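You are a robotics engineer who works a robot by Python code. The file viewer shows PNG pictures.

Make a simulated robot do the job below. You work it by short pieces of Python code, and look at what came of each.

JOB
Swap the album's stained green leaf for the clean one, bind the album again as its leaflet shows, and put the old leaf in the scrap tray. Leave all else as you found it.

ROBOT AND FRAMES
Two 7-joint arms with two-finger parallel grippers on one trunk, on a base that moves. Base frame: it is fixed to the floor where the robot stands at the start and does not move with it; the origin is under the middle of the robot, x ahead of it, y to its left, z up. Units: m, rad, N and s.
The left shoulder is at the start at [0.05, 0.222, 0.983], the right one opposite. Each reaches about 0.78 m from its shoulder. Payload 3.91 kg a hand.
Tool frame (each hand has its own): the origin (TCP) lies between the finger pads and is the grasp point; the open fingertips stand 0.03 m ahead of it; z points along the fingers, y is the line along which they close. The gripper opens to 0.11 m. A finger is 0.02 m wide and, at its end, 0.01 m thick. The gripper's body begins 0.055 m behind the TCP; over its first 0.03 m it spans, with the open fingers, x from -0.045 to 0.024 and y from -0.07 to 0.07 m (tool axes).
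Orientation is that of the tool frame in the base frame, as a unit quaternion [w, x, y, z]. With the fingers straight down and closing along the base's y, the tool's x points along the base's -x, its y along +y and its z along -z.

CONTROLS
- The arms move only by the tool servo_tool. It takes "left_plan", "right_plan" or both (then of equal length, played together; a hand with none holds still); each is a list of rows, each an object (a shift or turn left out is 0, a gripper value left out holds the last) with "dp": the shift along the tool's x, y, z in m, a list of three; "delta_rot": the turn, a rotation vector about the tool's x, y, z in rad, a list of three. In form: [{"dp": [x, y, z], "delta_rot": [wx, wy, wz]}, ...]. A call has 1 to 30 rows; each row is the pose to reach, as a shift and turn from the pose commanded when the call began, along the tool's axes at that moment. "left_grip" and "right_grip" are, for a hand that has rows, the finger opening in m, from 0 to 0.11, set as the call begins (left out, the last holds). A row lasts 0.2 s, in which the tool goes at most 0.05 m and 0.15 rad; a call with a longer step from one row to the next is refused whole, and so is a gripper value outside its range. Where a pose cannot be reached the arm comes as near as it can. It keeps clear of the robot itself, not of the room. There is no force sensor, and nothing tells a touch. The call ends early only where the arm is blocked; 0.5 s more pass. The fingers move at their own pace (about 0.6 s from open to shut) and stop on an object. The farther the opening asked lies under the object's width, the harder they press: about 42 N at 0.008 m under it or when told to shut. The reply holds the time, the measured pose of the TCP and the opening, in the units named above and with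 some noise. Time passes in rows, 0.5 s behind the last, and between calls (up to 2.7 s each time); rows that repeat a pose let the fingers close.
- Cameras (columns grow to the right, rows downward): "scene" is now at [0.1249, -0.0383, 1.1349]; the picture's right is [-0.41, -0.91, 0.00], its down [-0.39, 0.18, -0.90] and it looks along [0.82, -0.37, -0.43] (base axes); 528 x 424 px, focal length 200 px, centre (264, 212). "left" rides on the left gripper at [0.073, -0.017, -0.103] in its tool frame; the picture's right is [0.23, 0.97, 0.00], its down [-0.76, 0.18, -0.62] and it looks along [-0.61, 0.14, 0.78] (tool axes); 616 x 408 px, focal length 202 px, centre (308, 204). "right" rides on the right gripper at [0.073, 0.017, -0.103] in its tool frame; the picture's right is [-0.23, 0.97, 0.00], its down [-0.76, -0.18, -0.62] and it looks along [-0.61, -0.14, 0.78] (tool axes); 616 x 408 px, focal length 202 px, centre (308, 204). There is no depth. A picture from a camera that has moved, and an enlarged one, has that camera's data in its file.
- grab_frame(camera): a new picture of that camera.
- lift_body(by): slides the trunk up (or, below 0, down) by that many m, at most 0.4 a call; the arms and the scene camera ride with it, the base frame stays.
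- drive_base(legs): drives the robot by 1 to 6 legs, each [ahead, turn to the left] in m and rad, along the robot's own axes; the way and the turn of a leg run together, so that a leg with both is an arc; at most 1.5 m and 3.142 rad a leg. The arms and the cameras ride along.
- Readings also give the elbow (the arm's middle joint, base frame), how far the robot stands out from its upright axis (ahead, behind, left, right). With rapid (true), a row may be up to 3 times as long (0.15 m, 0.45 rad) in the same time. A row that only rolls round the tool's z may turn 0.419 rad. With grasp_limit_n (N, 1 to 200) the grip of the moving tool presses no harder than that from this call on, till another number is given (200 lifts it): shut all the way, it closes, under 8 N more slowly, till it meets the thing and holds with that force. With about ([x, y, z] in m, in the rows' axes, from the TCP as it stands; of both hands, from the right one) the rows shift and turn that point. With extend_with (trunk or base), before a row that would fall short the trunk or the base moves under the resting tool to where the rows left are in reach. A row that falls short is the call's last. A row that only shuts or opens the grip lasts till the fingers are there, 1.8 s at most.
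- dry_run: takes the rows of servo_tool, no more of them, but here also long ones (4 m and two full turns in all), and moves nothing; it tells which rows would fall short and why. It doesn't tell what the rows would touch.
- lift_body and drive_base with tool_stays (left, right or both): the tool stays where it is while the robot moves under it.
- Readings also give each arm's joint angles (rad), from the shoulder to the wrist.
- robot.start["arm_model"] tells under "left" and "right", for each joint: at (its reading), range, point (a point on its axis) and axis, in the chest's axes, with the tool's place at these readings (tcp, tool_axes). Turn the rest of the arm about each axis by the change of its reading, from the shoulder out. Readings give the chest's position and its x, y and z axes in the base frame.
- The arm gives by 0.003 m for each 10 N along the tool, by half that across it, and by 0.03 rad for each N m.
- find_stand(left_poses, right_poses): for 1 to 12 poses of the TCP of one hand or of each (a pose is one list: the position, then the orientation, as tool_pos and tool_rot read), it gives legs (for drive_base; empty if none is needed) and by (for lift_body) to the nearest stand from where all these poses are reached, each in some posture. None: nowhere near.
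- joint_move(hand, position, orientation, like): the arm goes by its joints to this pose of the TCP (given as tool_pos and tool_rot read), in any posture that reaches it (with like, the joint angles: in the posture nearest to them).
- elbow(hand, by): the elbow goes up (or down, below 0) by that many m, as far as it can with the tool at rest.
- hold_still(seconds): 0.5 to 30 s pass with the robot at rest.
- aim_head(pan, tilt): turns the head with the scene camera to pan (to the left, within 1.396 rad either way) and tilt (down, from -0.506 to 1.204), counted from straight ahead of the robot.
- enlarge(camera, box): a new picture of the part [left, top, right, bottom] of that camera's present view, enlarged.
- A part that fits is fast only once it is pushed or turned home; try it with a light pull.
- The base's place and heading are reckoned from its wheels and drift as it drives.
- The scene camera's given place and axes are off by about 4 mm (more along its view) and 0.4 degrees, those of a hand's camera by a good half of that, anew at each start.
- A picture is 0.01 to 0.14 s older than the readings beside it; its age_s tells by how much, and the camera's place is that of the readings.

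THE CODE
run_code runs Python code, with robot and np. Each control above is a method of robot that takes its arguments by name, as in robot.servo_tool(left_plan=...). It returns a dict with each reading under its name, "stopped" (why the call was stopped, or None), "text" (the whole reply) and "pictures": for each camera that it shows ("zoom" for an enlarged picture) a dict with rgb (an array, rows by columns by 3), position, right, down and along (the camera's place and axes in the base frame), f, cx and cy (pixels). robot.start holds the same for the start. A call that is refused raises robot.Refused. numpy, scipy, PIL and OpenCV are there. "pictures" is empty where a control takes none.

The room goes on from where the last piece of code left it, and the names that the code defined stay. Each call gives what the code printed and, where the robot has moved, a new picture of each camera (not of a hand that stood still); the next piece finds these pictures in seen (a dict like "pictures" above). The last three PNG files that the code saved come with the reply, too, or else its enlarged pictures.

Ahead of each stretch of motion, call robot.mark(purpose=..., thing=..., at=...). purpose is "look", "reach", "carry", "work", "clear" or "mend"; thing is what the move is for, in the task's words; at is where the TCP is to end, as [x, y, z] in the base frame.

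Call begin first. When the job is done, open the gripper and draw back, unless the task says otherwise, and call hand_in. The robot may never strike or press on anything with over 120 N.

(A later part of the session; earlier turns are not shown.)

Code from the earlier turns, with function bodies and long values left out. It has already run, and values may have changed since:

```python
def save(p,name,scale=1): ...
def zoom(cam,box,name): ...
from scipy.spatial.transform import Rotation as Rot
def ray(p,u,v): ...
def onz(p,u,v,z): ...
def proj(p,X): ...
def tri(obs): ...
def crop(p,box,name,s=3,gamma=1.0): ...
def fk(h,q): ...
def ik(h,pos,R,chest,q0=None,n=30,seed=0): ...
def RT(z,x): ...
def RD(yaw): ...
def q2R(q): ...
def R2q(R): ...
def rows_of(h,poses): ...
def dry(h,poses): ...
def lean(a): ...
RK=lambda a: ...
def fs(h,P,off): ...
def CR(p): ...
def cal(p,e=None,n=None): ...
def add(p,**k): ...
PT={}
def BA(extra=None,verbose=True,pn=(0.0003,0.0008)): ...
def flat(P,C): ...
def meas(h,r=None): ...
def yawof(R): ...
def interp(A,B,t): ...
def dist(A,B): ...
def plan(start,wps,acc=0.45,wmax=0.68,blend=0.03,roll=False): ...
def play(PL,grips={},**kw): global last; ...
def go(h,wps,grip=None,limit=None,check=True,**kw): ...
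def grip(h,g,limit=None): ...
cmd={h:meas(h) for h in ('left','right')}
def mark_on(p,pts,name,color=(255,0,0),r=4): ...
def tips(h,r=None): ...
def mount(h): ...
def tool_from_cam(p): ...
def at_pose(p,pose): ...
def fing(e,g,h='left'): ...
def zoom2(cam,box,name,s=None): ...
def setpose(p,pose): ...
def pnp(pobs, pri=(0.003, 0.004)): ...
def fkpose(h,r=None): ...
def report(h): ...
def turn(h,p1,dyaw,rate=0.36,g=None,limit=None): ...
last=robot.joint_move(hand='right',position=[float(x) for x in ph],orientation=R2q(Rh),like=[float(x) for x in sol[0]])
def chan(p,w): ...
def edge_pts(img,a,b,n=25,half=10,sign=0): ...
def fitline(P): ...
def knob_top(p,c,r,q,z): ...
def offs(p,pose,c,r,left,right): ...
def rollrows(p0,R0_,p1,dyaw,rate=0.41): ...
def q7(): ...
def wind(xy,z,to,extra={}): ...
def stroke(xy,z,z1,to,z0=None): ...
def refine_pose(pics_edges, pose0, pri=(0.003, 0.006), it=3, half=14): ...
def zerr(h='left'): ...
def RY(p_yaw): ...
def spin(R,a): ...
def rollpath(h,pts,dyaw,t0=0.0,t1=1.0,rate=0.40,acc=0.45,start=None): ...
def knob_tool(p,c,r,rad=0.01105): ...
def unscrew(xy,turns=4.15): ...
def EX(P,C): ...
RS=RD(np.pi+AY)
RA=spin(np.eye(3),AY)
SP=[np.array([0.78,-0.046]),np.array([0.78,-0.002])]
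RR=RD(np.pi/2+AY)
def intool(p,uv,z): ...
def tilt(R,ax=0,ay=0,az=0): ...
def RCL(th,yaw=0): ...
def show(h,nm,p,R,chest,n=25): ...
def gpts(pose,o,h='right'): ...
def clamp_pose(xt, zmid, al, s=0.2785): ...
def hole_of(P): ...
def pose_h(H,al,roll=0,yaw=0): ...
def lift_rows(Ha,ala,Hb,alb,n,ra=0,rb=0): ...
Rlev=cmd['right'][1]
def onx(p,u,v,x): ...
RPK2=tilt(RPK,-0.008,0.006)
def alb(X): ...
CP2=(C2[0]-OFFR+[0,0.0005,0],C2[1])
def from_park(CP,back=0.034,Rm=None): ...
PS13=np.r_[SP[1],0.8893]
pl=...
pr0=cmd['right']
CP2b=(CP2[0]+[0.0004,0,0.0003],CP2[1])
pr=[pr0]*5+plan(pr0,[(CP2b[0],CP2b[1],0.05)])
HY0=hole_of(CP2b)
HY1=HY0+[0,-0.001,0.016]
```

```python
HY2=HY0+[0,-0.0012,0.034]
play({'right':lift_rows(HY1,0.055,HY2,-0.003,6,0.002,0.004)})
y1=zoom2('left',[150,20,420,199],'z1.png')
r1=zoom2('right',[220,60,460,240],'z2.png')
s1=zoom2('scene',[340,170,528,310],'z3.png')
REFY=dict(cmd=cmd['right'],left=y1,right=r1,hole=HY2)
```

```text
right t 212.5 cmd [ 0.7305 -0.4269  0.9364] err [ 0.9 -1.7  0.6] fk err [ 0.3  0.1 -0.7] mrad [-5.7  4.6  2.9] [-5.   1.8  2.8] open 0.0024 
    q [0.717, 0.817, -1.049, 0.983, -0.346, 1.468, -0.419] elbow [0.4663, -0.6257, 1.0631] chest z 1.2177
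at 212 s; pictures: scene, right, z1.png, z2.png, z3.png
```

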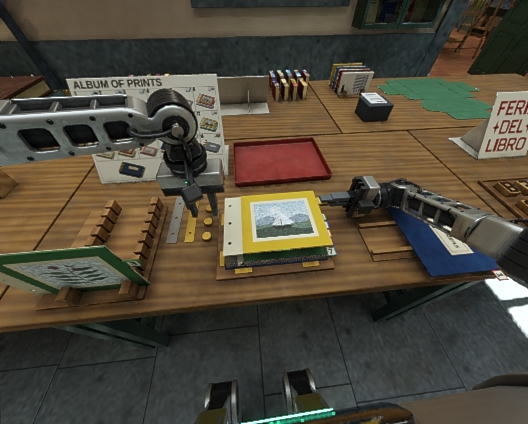

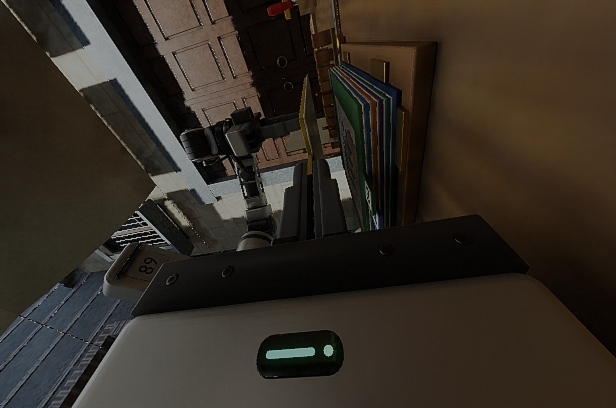

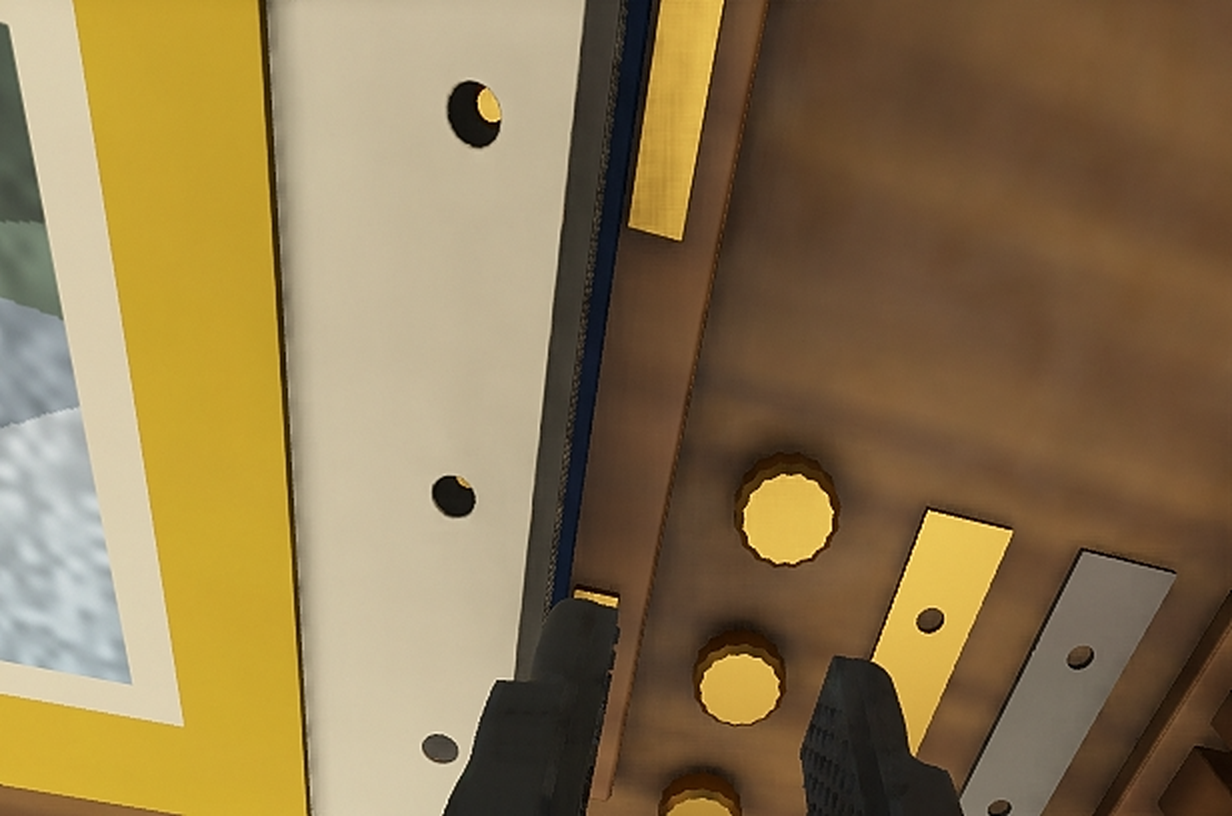

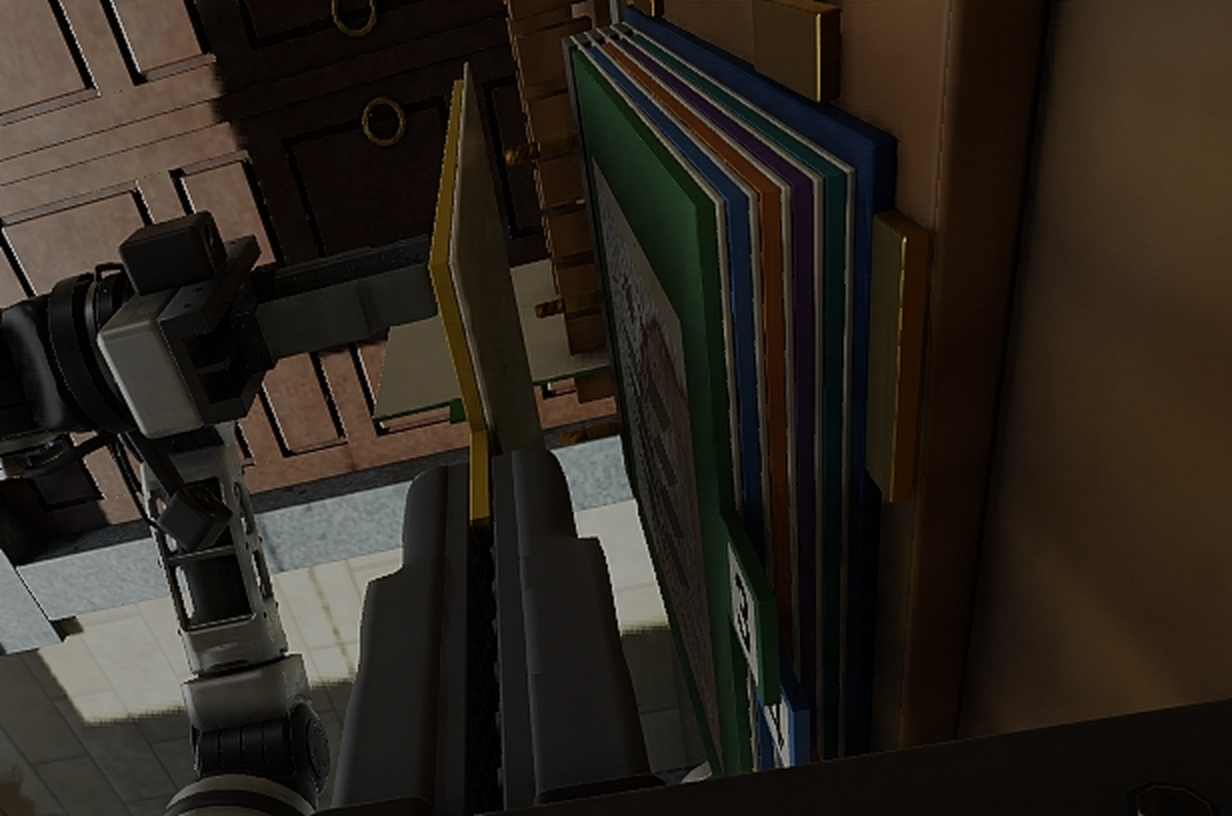

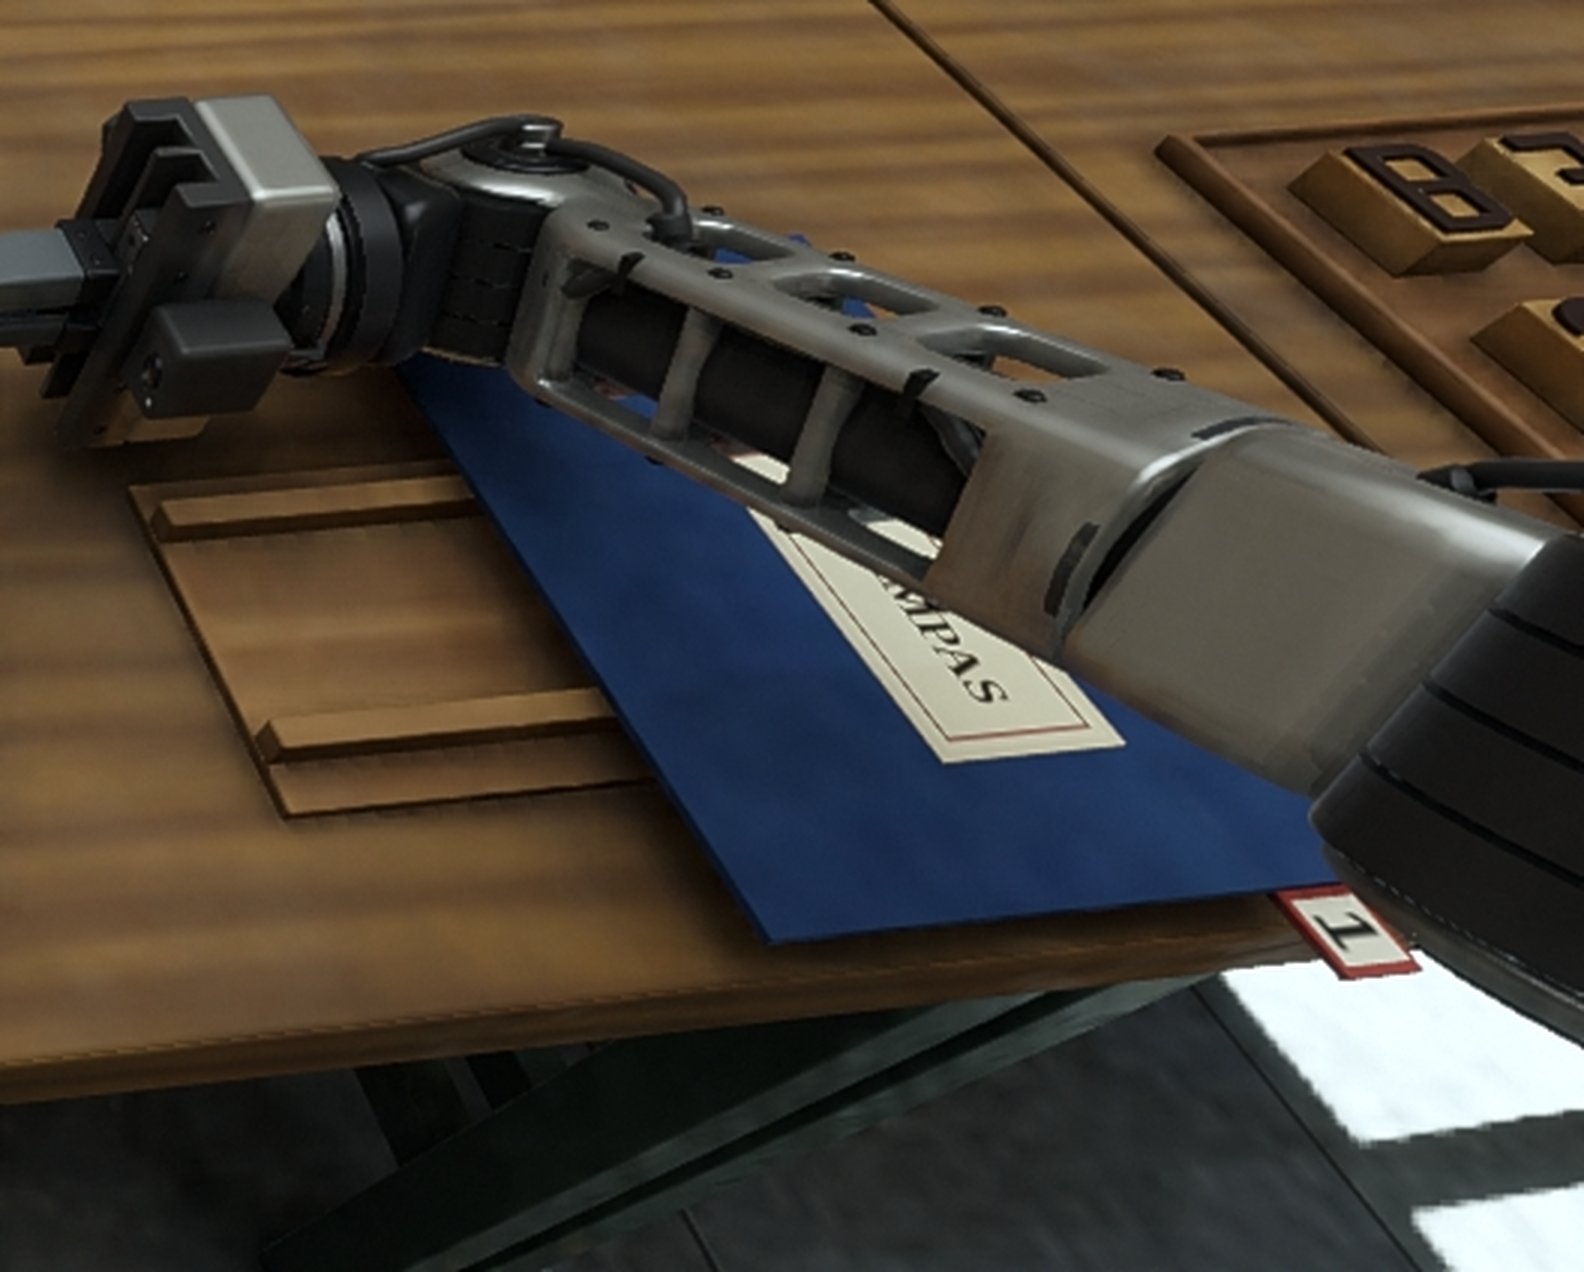

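```python
print(np.round(RPK2,4)); print(np.round(Rlev,4)); print(np.round(cmd['right'][1],4))
yawp=np.arctan2(RPK2[1,2],RPK2[0,2])-np.arctan2(cmd['right'][1][1,2],cmd['right'][1][0,2]); print(yawp)
RYl=cmd['right'][1]; RYp=spin(RYl,yawp)
p0=cmd['right'][0]
PYp=np.array([0.478,-0.724,0.8886])
pr=plan(cmd['right'],[(p0+[0,-0.02,0.028],RYl,0.1,0.015),((0.62,-0.60,0.975),spin(RYl,-0.8),0.2,0.08),(np.r_[PYp[:2],0.96],RYp,0.2,0.035),(PYp+[0,0,0.008],RYp,0.08)],acc=0.35)
print(len(pr),dry('right',pr))
# leaf corners along the path
def leafc(P,xoff): return P[0]+np.array([[x-xoff,0,z] for x in (-0.085,0.085) for z in (0.037,0.281)])@P[1].T
for P in pr[::3]: print(np.round(P[0],3),np.round(leafc(P,0.042)[[1,3]],3).tolist())
HV11=np.array([0.6886,-0.1603,0.937])
pl=[cmd['left']]*8+plan(cmd['left'],[((0.6886,-0.1603,0.975),RS,0.12,0.02),(HV11,RS,0.06)])
print(len(pl))
```

```text
[[-0.0199  0.009   0.9998]
 [-0.9998  0.0057 -0.0199]
 [-0.0059 -0.9999  0.0089]]
[[ 0.9997 -0.0137  0.02  ]
 [-0.0198  0.015   0.9997]
 [-0.014  -0.9998  0.0147]]
[[ 0.9998 -0.0039  0.0198]
 [-0.0198  0.003   0.9998]
 [-0.004  -1.      0.0029]]
-1.570896700579266
19 every row is in reach
[ 0.73  -0.431  0.942] [[0.609, -0.147, 0.943], [0.779, -0.151, 0.943]]
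[ 0.702 -0.486  0.967] [[0.641, -0.184, 0.968], [0.807, -0.221, 0.968]]
[ 0.652 -0.556  0.972] [[0.702, -0.251, 0.973], [0.844, -0.346, 0.973]]
[ 0.595 -0.621  0.972] [[0.75, -0.355, 0.973], [0.849, -0.494, 0.973]]
[ 0.528 -0.68   0.965] [[0.769, -0.487, 0.967], [0.811, -0.652, 0.966]]
[ 0.478 -0.724  0.935] [[0.762, -0.602, 0.937], [0.758, -0.772, 0.936]]
[ 0.478 -0.724  0.897] [[0.761, -0.603, 0.898], [0.758, -0.773, 0.897]]
14
at 212 s; pictures: scene
```

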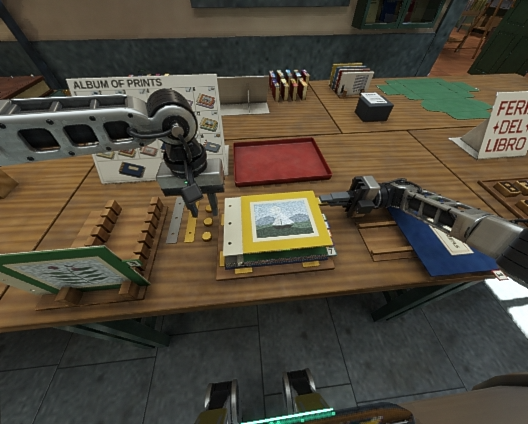

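```python
robot.mark(purpose='carry',thing='yellow leaf',at=[float(v) for v in PYp])
play({'right':pr,'left':pl})
y1=zoom2('left',[150,20,450,235],'z1.png')
r1=zoom2('right',[240,50,420,220],'z2.png')
s1=zoom2('scene',[340,170,528,310],'z3.png')
```

```text
right t 216.6 cmd [ 0.478  -0.724   0.8966] err [-0.5 -0.2 -0.1] fk err [-0.9  1.4 -0.2] mrad [3.  1.9 2.9] [3.3 4.4 4.2] open 0.0024 
    q [-0.257, 1.524, -1.4, 1.573, 1.571, 1.656, -1.611] elbow [0.3085, -0.7136, 1.1832] chest z 1.2177 
left t 216.6 cmd [ 0.6886 -0.1603  0.937 ] err [-1.5 -1.1 -1. ] fk err [-0.6 -1.6 -0.8] mrad [ 2.  -0.  -0.2] [-0.6  0.5  0.7] open 0.0343 
    q [1.459, 0.347, -1.733, 1.665, -1.696, 1.382, -1.819] elbow [0.6034, 0.1081, 1.1843] chest z 1.2177
at 217 s; pictures: scene, right, left, z1.png, z2.png, z3.png
```

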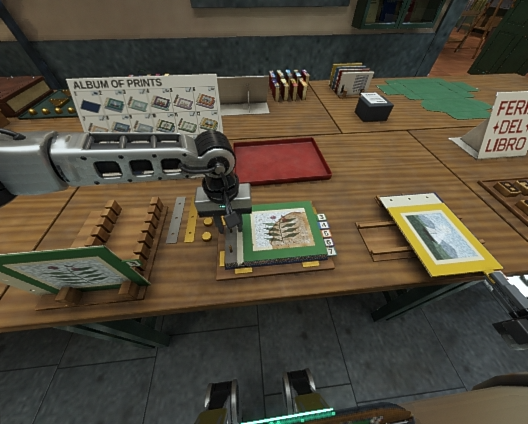

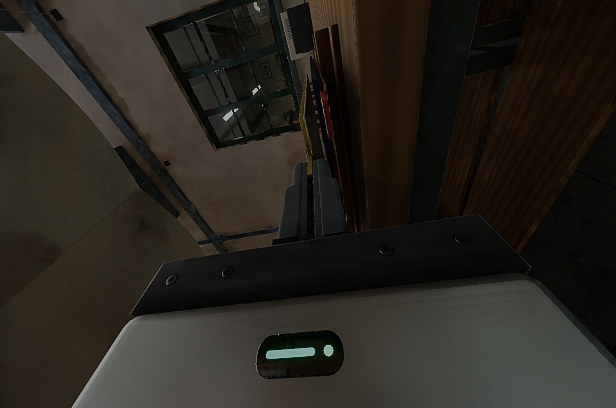

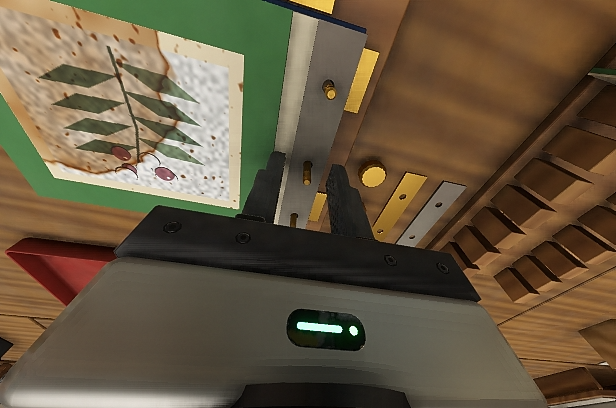

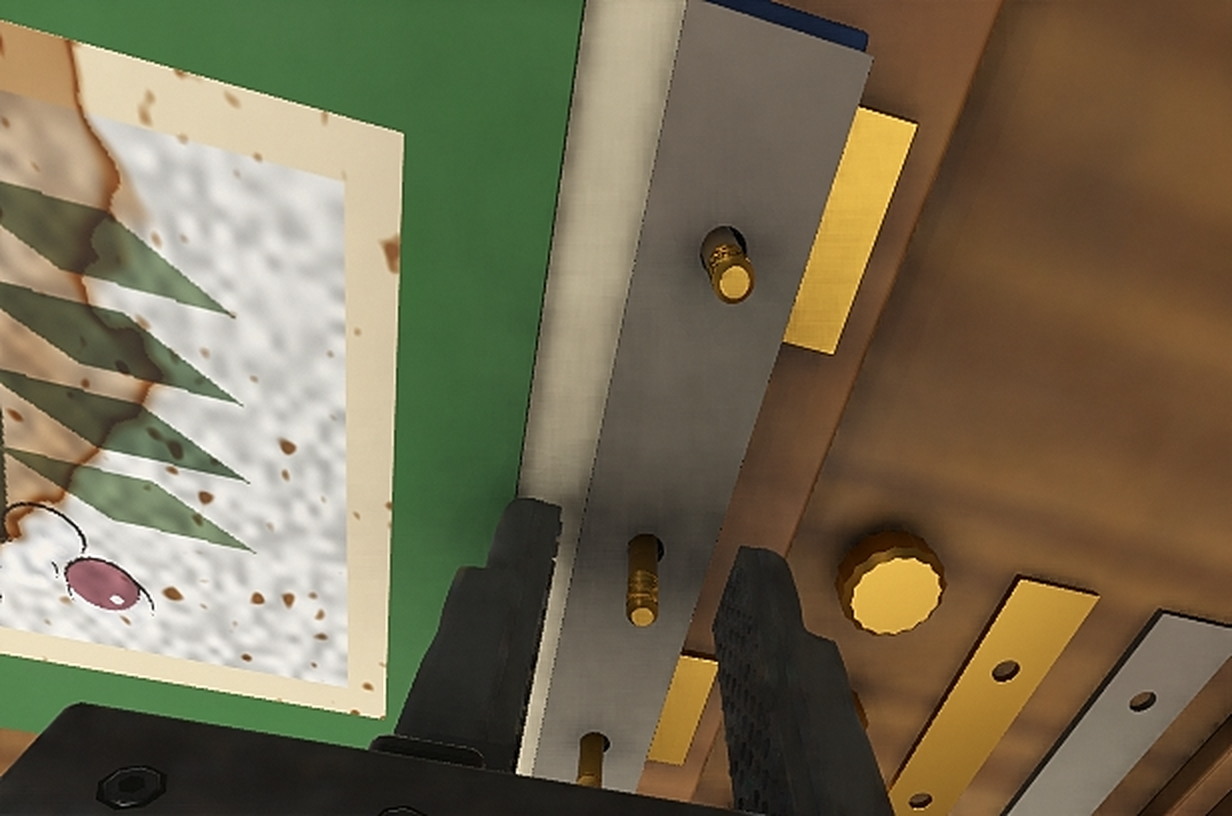

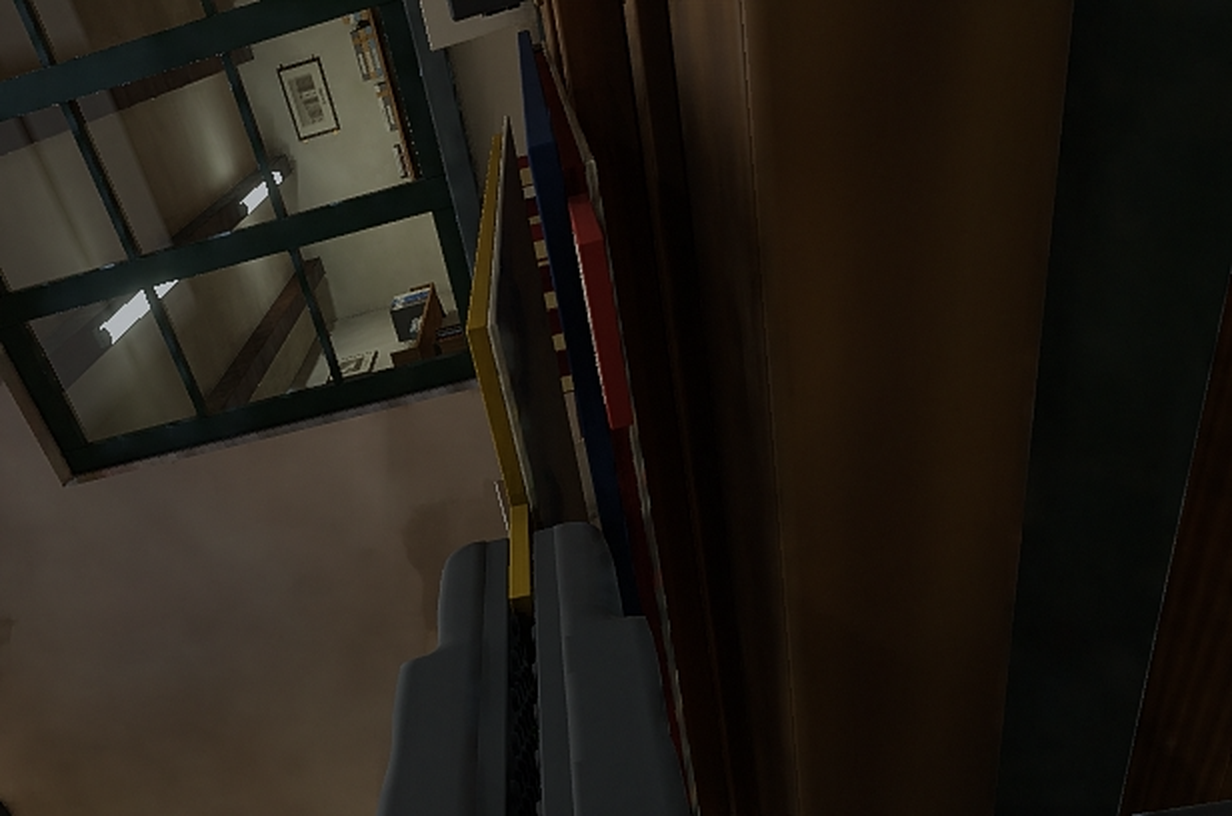

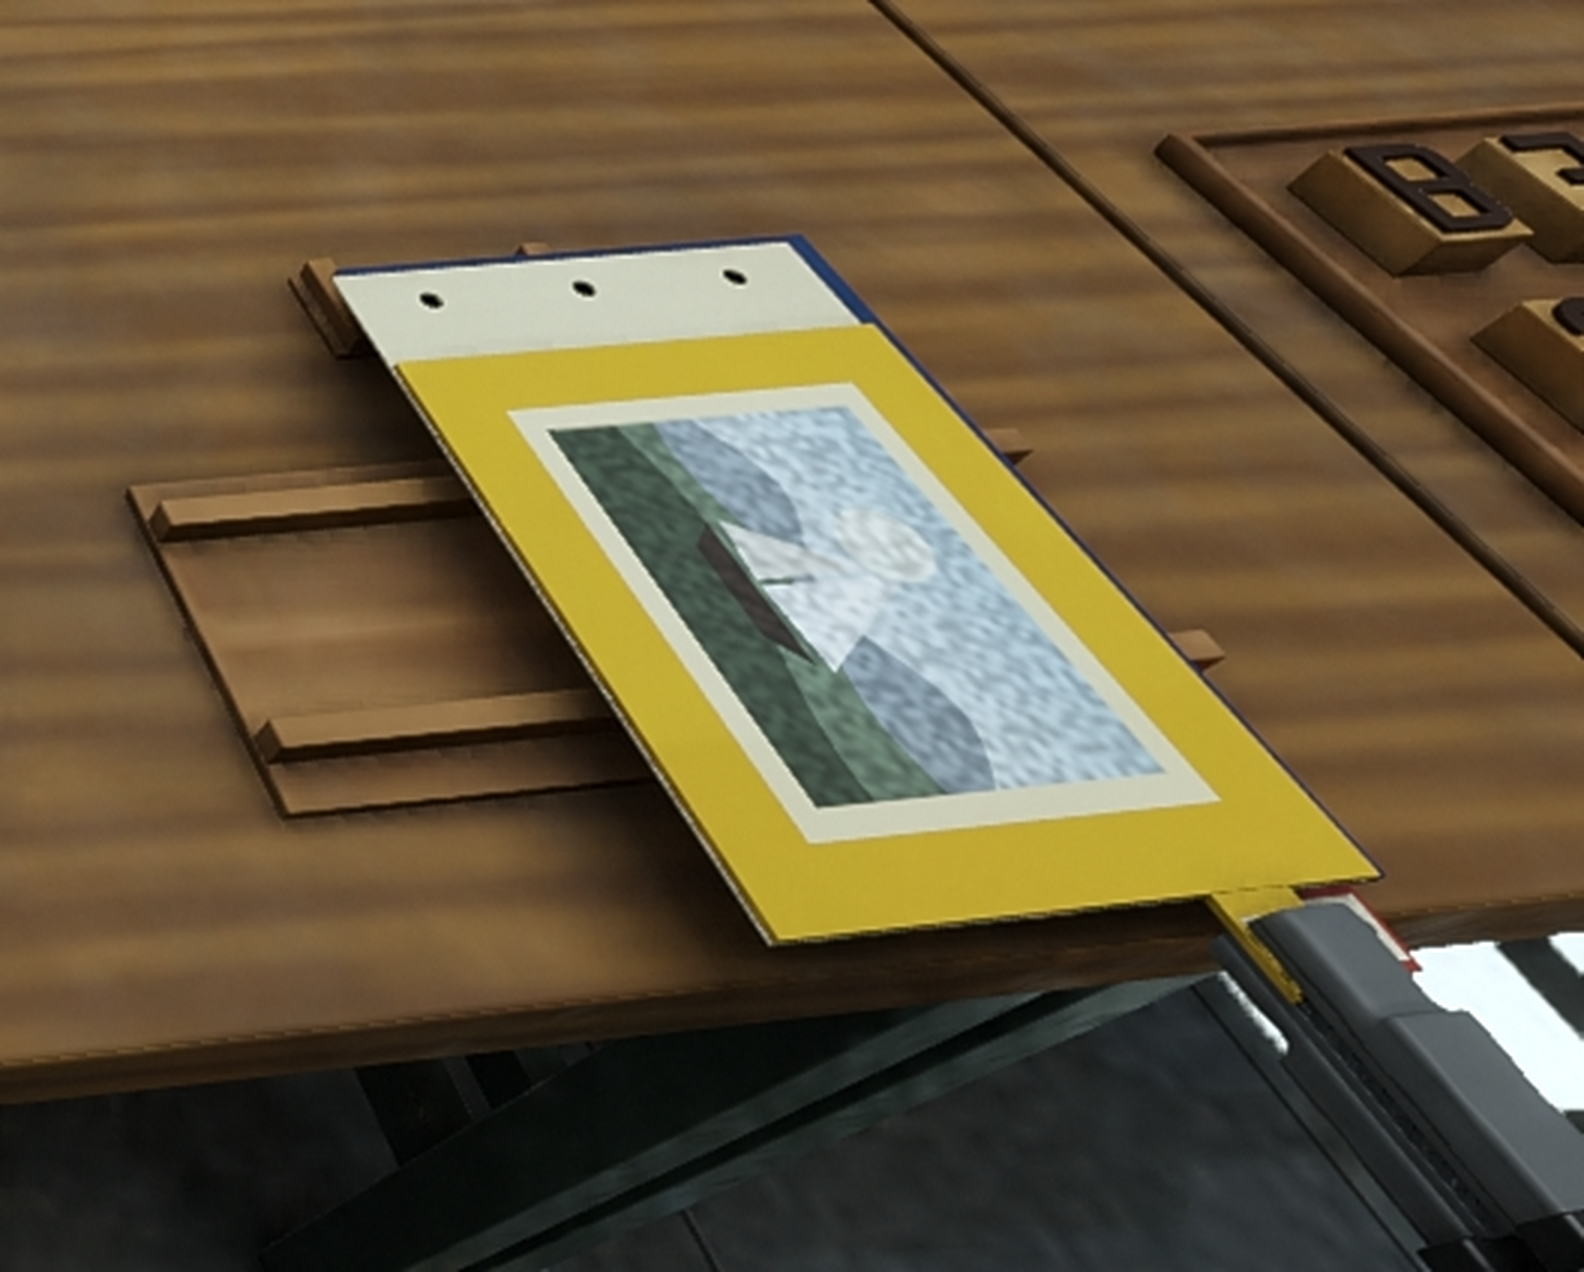

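```python
P,x,r=pnp([(y1,PT['p1'],np.array([734,282])),(y1,PT['p2'],np.array([642.5,616])),(y1,PT['bLa'],np.array([918,124])),(y1,PT['bLb'],np.array([833,354]))])
print(np.round(P[0],4),np.round(x,4),r)
q=cal(at_pose(y1,P))
for uv in [(683,30),(606,400),(586,520),(858,105),(784,340),(722,530),(581,30),(521,480)]:
    X=onz(q,*uv,0.8976); print(uv,np.round(RA.T@(X-PT['p2']),4))
q=cal(r1)
for nm,uv,xx in [('red tab top',(582,243),0.4935),('red tab bot',(604,240),0.4935),('cover top near',(528,143),0.517),('cover top far',(519,33),0.767),('yel under near',(492,327),0.514),('yel top near',(468,331),0.514),('yel under far',(510,120),0.757),('yel tab top',(511,599),0.487),('yel tab bot',(531,597),0.487)]:
    print(nm,np.round(onx(q,*uv,xx),4))
```

```text
[ 0.6885 -0.1605  0.9361] [-0.0001 -0.0002 -0.0009 -0.003  -0.0031  0.0015] 0.49306160211074934
(683, 30) [-0.0809 -0.0131 -0.0266]
(606, 400) [-0.0277 -0.0136 -0.0266]
(586, 520) [-0.0033 -0.0128 -0.0266]
(858, 105) [-0.0787  0.0146 -0.0266]
(784, 340) [-0.0451  0.0149 -0.0266]
(722, 530) [-0.0076  0.0149 -0.0266]
(581, 30) [-0.0776 -0.0272 -0.0266]
(521, 480) [-0.0087 -0.0269 -0.0266]
red tab top [ 0.4935 -0.7736  0.8806]
red tab bot [ 0.4935 -0.7733  0.8782]
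cover top near [ 0.517  -0.7818  0.8848]
cover top far [ 0.767  -0.7872  0.8854]
yel under near [ 0.514  -0.7623  0.8942]
yel top near [ 0.514  -0.7625  0.8976]
yel under far [ 0.757  -0.7652  0.8935]
yel tab top [ 0.487  -0.7354  0.8977]
yel tab bot [ 0.487  -0.7351  0.8951]
at 217 s; pictures: none, as the robot has not moved
```

```python
PYp=np.array([0.478,-0.724,0.8880]); GS11=np.array([0.6886,-0.1596,0.9252])
robot.mark(purpose='carry',thing='yellow leaf',at=[float(v) for v in PYp])
play({'right':plan(cmd['right'],[(PYp,RYp,0.02)]),'left':plan(cmd['left'],[(GS11,RS,0.03)])})
ra=zoom2('right',[270,70,390,200],'z3.png')
play({'right':[cmd['right']],'left':[cmd['left']]},{'right':0.016,'left':0.022})
YREC=cmd['right']
y1=zoom2('left',[150,20,450,235],'z1.png')
r1=zoom2('right',[270,70,390,200],'z2.png'); REFY['parked']=r1; REFY['parked_closed']=ra
```

```text
right t 217.5 cmd [ 0.478 -0.724  0.888] err [ 0.5  0.4 -0.4] fk err [0.3 0.8 0.7] mrad [-2.  -5.   1.9] [-1.8 -7.8  2.4] open 0.0024 
    q [-0.251, 1.489, -1.393, 1.532, 1.567, 1.655, -1.609] elbow [0.309, -0.7138, 1.1763] chest z 1.2178 
left t 217.5 cmd [ 0.6886 -0.1596  0.9252] err [-2.2 -1.1  1. ] fk err [-1.5 -0.7 -0.2] mrad [ 2.  -0.  -0.2] [ 3.4 -0.3  1. ] open 0.0337 
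    q [1.44, 0.344, -1.747, 1.656, -1.716, 1.367, -1.819] elbow [0.6014, 0.1079, 1.1744] chest z 1.2178 
right t 218.3 cmd [ 0.478 -0.724  0.888] err [ 0.4 -0.3  0.3] fk err [-0.8  0.9 -0.6] mrad [2.1 2.9 1.9] [-2.4  3.4  3.2] open 0.0159 
    q [-0.253, 1.492, -1.395, 1.536, 1.567, 1.648, -1.611] elbow [0.309, -0.7138, 1.1763] chest z 1.2177 
left t 218.3 cmd [ 0.6886 -0.1596  0.9252] err [-0.7 -2.2 -0.2] fk err [-1.3 -1.4  0.2] mrad [ 2.  -2.  -0.2] [1.4 1.  1.5] open 0.027 
    q [1.44, 0.344, -1.745, 1.655, -1.714, 1.367, -1.82] elbow [0.603, 0.1059, 1.1782] chest z 1.2177
at 218 s; pictures: scene, right, left, z3.png, z1.png, z2.png
```

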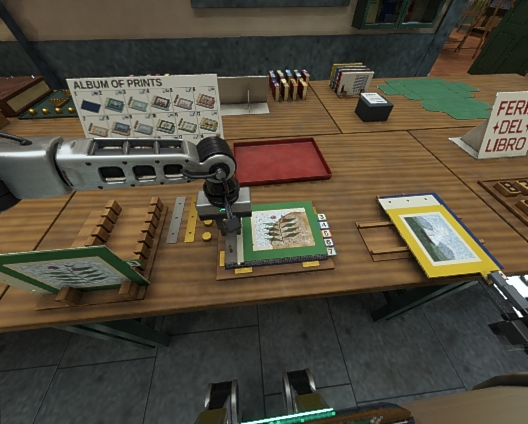

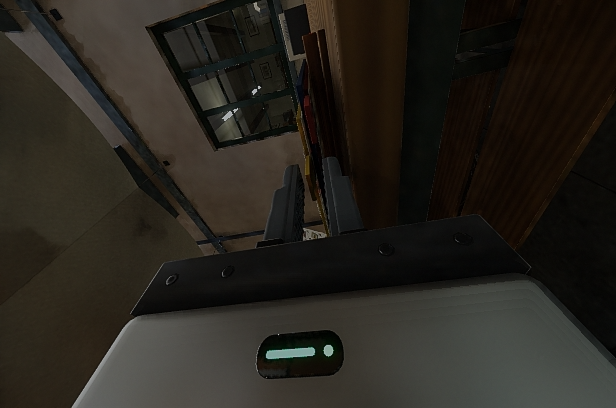

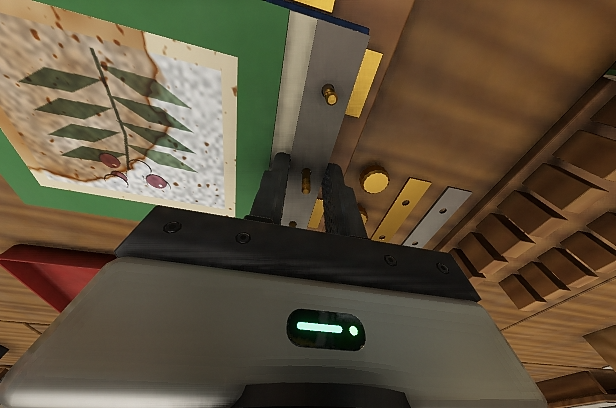

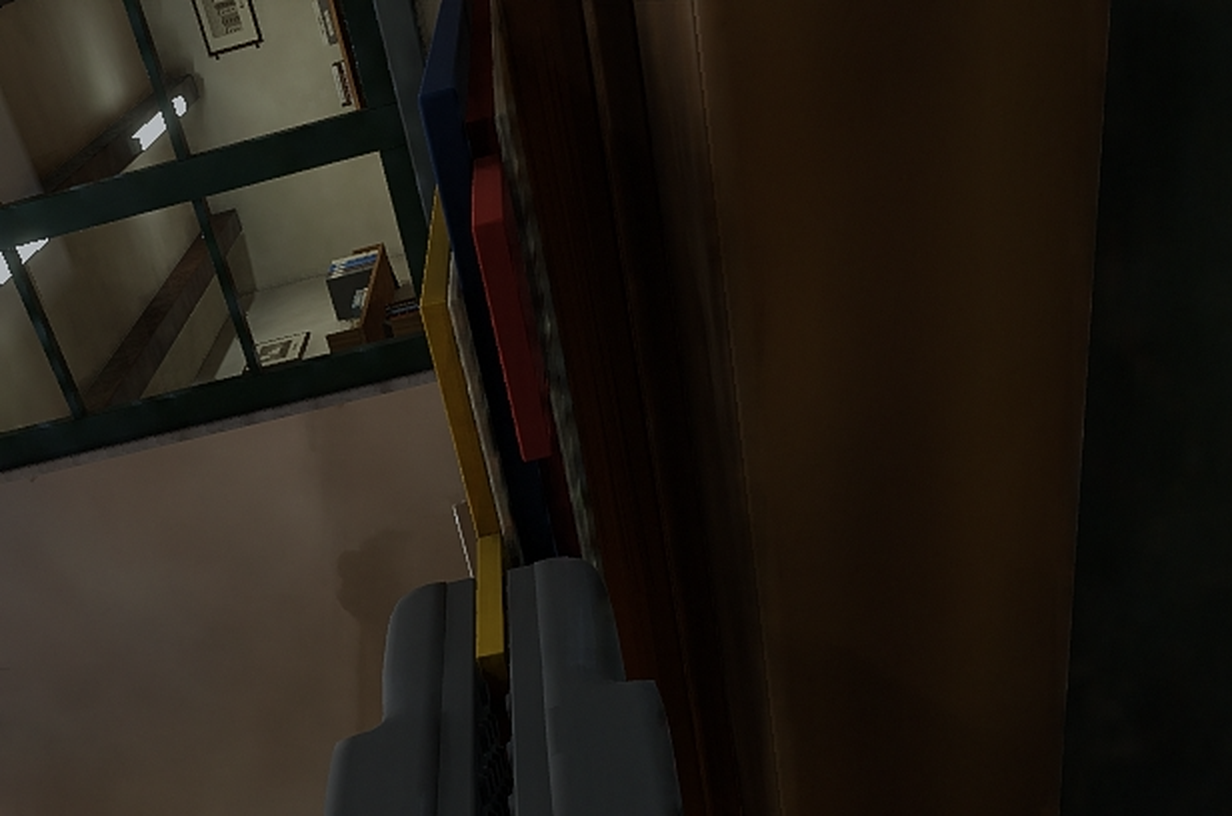

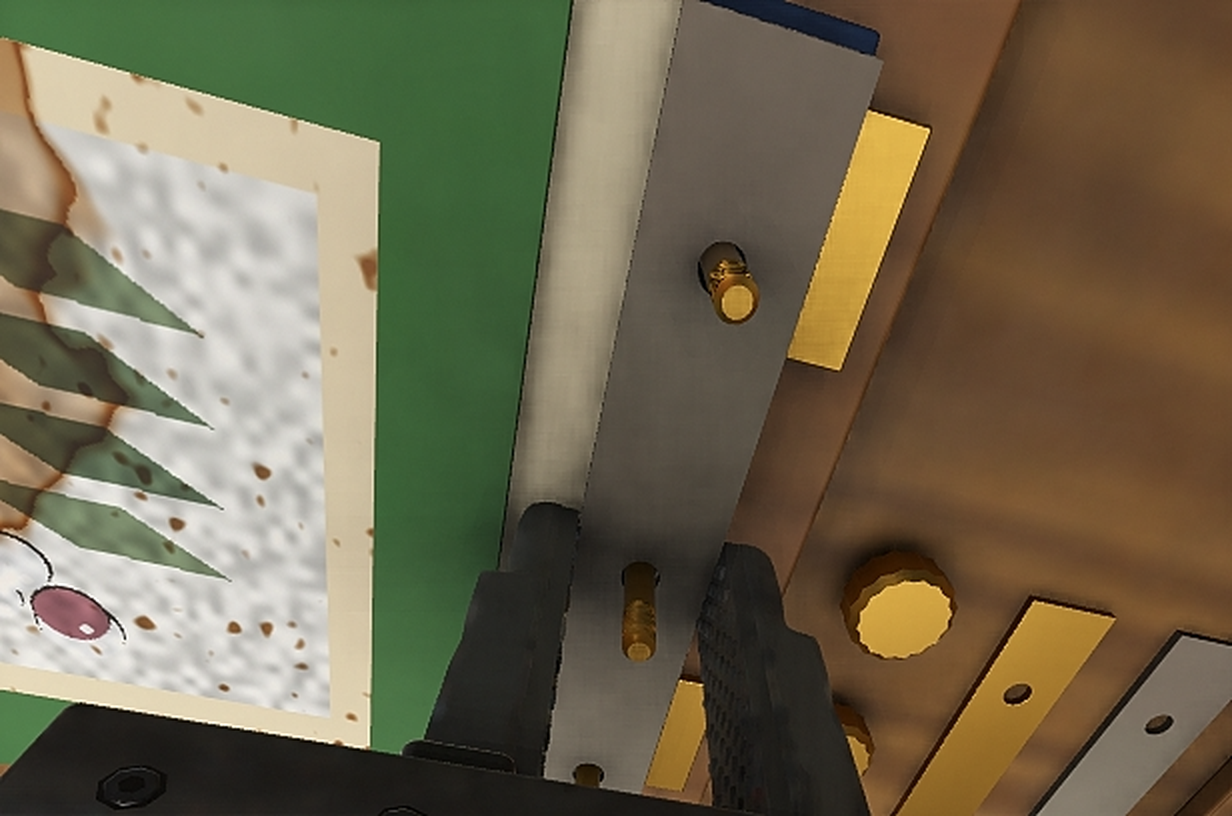

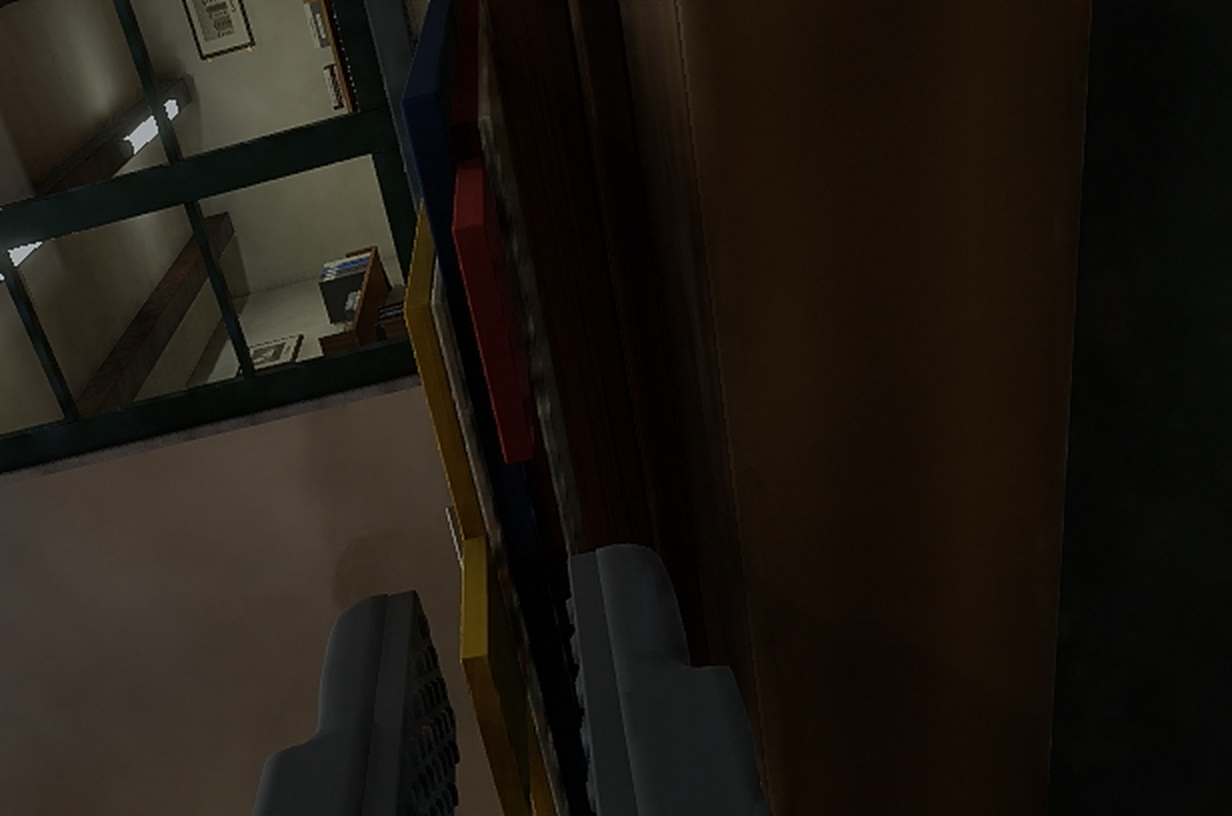

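```python
YREC=(YREC[0]+[0,0,0.0014],YREC[1])
s1=zoom2('scene',[225,125,345,195],'z3.png')
print(np.round(RR,3))
Z=np.zeros(3)
print('top-down',fs('right',[((1.005,-0.458,0.895),RR),((1.005,-0.458,0.94),RR)],Z))
print('clamp',fs('right',[((0.995,-0.45,0.96),RCL(0.34,-0.14)),((0.995,-0.47,0.95),RCL(0.5,-0.14))],Z))
print('clamp2',fs('right',[((1.0,-0.466,0.925),RCL(0.2,-0.1))],Z))
print('far',fs('right',[((1.06,-0.458,0.895),RR)],Z))
print(robot.start['text'][:1500])
```

```text
[[ 0.02  1.    0.  ]
 [ 1.   -0.02  0.  ]
 [ 0.    0.   -1.  ]]
top-down legs: [[0.0, -1.107], [0.1677, 0.0], [0.0, 2.677]]
by: -0.1
clamp legs: [[0.0, -1.107], [0.1677, 0.0], [0.0, 1.63]]
by: -0.3
clamp2 legs: [[0.0, -1.107], [0.1677, 0.0], [0.0, 1.63]]
by: -0.3
far legs: [[0.0, -1.326], [0.3092, 0.0], [0.0, 2.897]]
by: -0.1
time: 0.0
left_tool_pos: [0.4652, 0.0338, 1.0874]
left_tool_rot: [0.0, 0.001, 1.0, 0.0]
left_opening: 0.1098
left_joint angles: [2.157, 0.096, -1.497, 0.918, -1.152, 2.011, -2.203]
left_elbow: [0.2981, 0.2312, 1.1464]
right_tool_pos: [0.3169, -0.3404, 1.0539]
right_tool_rot: [0.0, 0.001, 1.0, 0.0]
right_opening: 0.1096
right_joint angles: [-0.045, 2.142, 0.574, 1.819, -0.864, 1.847, -2.606]
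right_elbow: [0.074, -0.4679, 1.154]
trunk travel left (down, up): [-0.225, 0.257]
robot x, y, heading: [-0.0009, 0.0013, 0.001]
stands out: [0.512, 0.293, 0.296, 0.54]
chest position: [-0.0008, -0.0005, 0.9836]
chest axes: [[1.0, 0.0, 0.0], [0.0, 1.0, 0.0], [0.0, 0.0, 1.0]]
head pan, tilt: [-0.424, 0.443]
at 218 s; pictures: scene, z3.png
```

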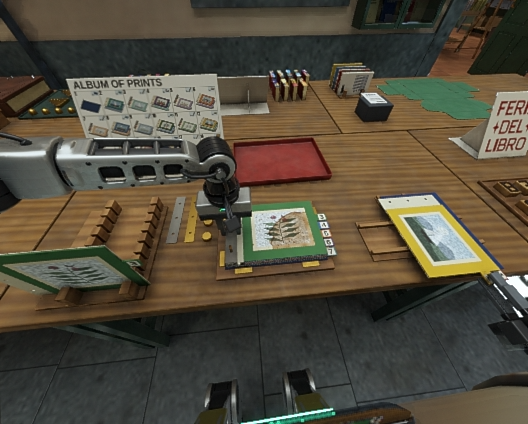

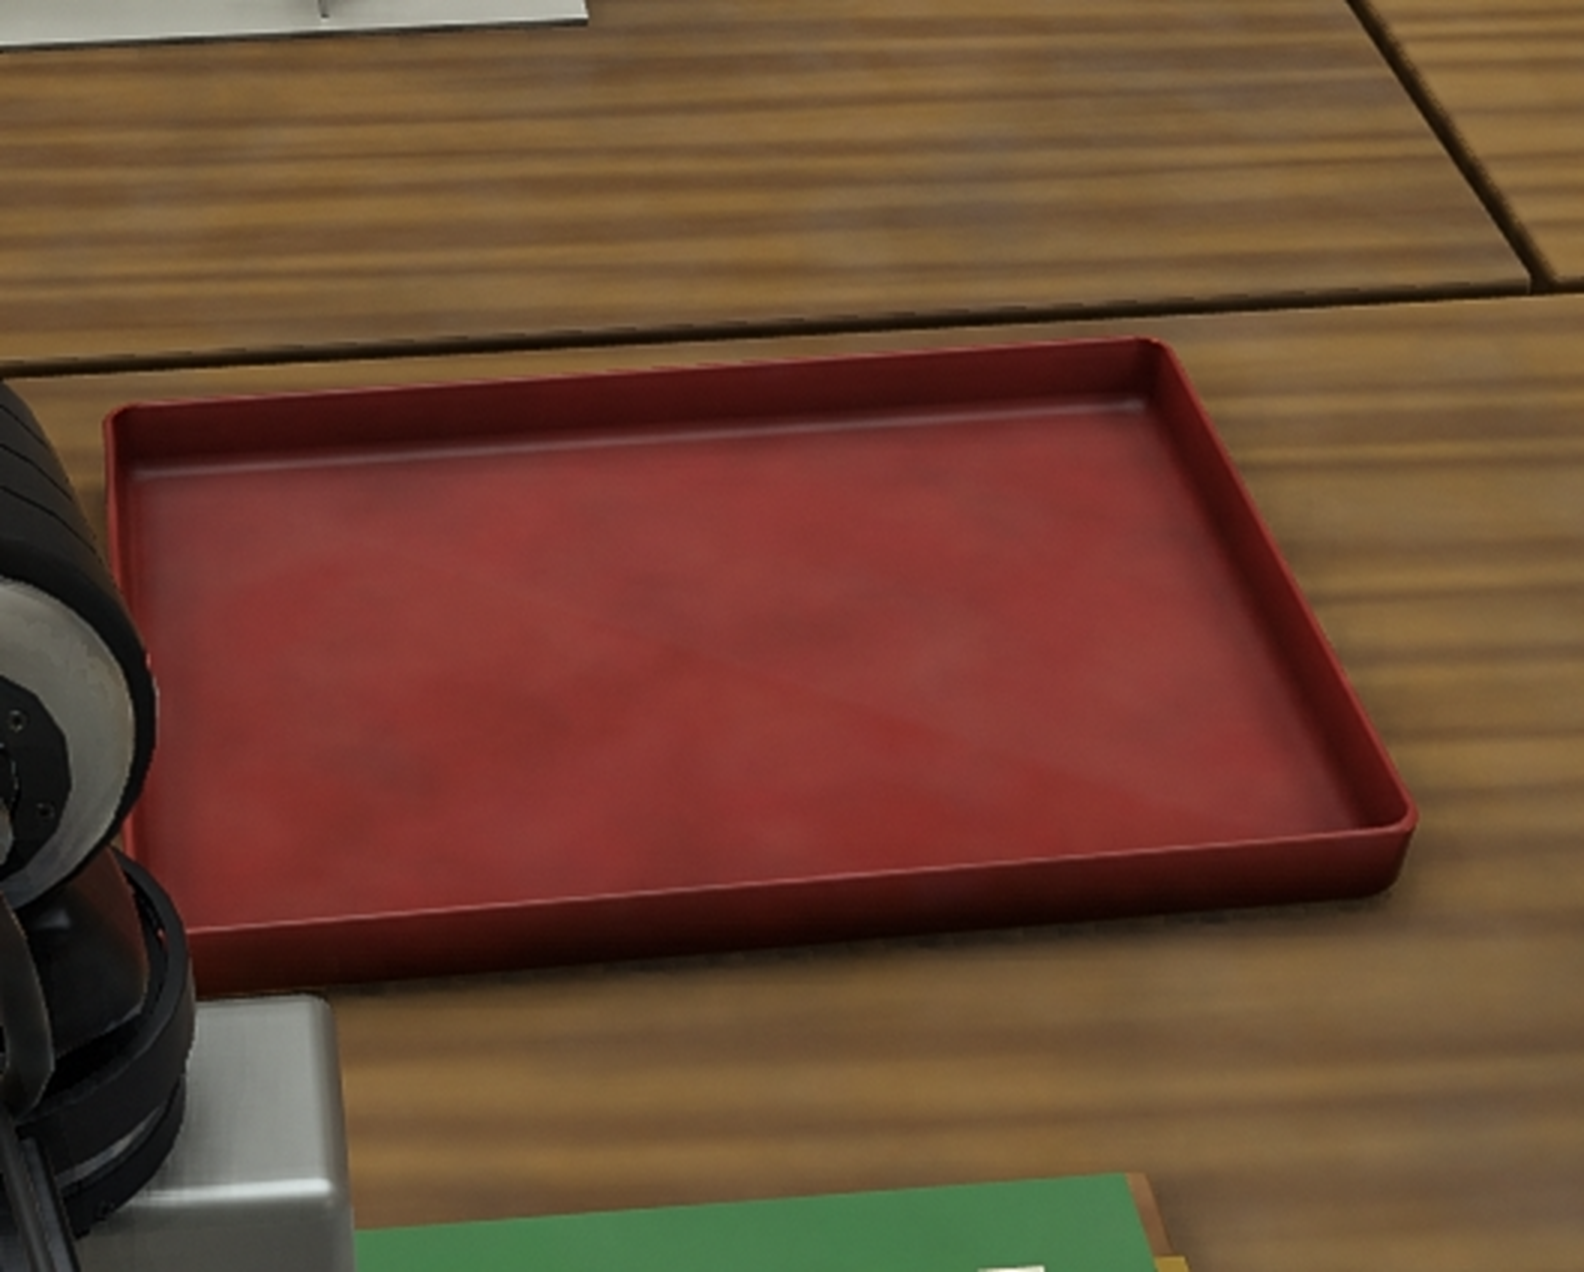

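```python
q=cal(s1)
for z in (0.883,0.887):
    print(z,[np.round(onz(q,*uv,z)[:2],4).tolist() for uv in [(103,408),(1165,336),(1425,824),(190,931)]])
print('foot',[np.round(onz(q,*uv,0.86)[:2],4).tolist() for uv in [(200,998),(800,945),(1385,893)]])
print('floor far',[np.round(onz(q,*uv,0.864)[:2],4).tolist() for uv in [(135,474),(1150,406)]])
def stretch(P,b,hd,cz):
    sh=np.array([b[0],b[1],cz])+Rot.from_rotvec([0,0,hd]).apply([0.05,-0.2222,0]); w=P[0]-P[1][:,2]*0.135
    # wrist point lies 0.135 behind the TCP on the J7 axis; J6 stands 0.055 farther back
    return np.linalg.norm(P[0]-P[1][:,2]*0.19-sh)
for hd in (0,0.3,0.45,0.6):
    ah=0.078; b=np.array([0.269,-0.194])+ (ah*np.array([np.sin(hd),1-np.cos(hd)])/hd if hd else [ah,0])
    print(hd,np.round(b,3),[round(stretch(P,b,hd,cz),3) for cz in (1.217,1.15) for P in [(np.array([1.005,-0.458,0.895]),RR),(np.array([0.995,-0.45,0.96]),RCL(0.34,-0.14))]])
qq=np.array(last['right_joint angles']); qq[3]=0.035; p,R,pts=fk('right',qq); print('max',np.linalg.norm(pts[5]-pts[1]))
for e in (0.2,0.4,0.6,0.8): qq[3]=e; p,R,pts=fk('right',qq); print(e,np.linalg.norm(pts[5]-pts[1]))
```

```text
0.883 [[1.1253, -0.1724], [1.126, -0.5021], [0.8907, -0.5033], [0.8887, -0.188]]
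0.887 [[1.1186, -0.1728], [1.1194, -0.4995], [0.8862, -0.5006], [0.8842, -0.1882]]
foot [[0.8891, -0.1884], [0.89, -0.3427], [0.8911, -0.4989]]
floor far [[1.1188, -0.1798], [1.1179, -0.4987]]
0 [ 0.347 -0.194] [np.float64(0.624), np.float64(0.637), np.float64(0.613), np.float64(0.62)]
0.3 [ 0.346 -0.182] [np.float64(0.567), np.float64(0.596), np.float64(0.555), np.float64(0.578)]
0.45 [ 0.344 -0.177] [np.float64(0.545), np.float64(0.585), np.float64(0.533), np.float64(0.566)]
0.6 [ 0.342 -0.171] [np.float64(0.53), np.float64(0.58), np.float64(0.517), np.float64(0.562)]
max 0.5861977526829655
0.2 0.5866564412330467
0.4 0.5818654204766811
0.6 0.5712621940949881
0.8 0.5549527975021854
at 218 s; pictures: none, as the robot has not moved
```

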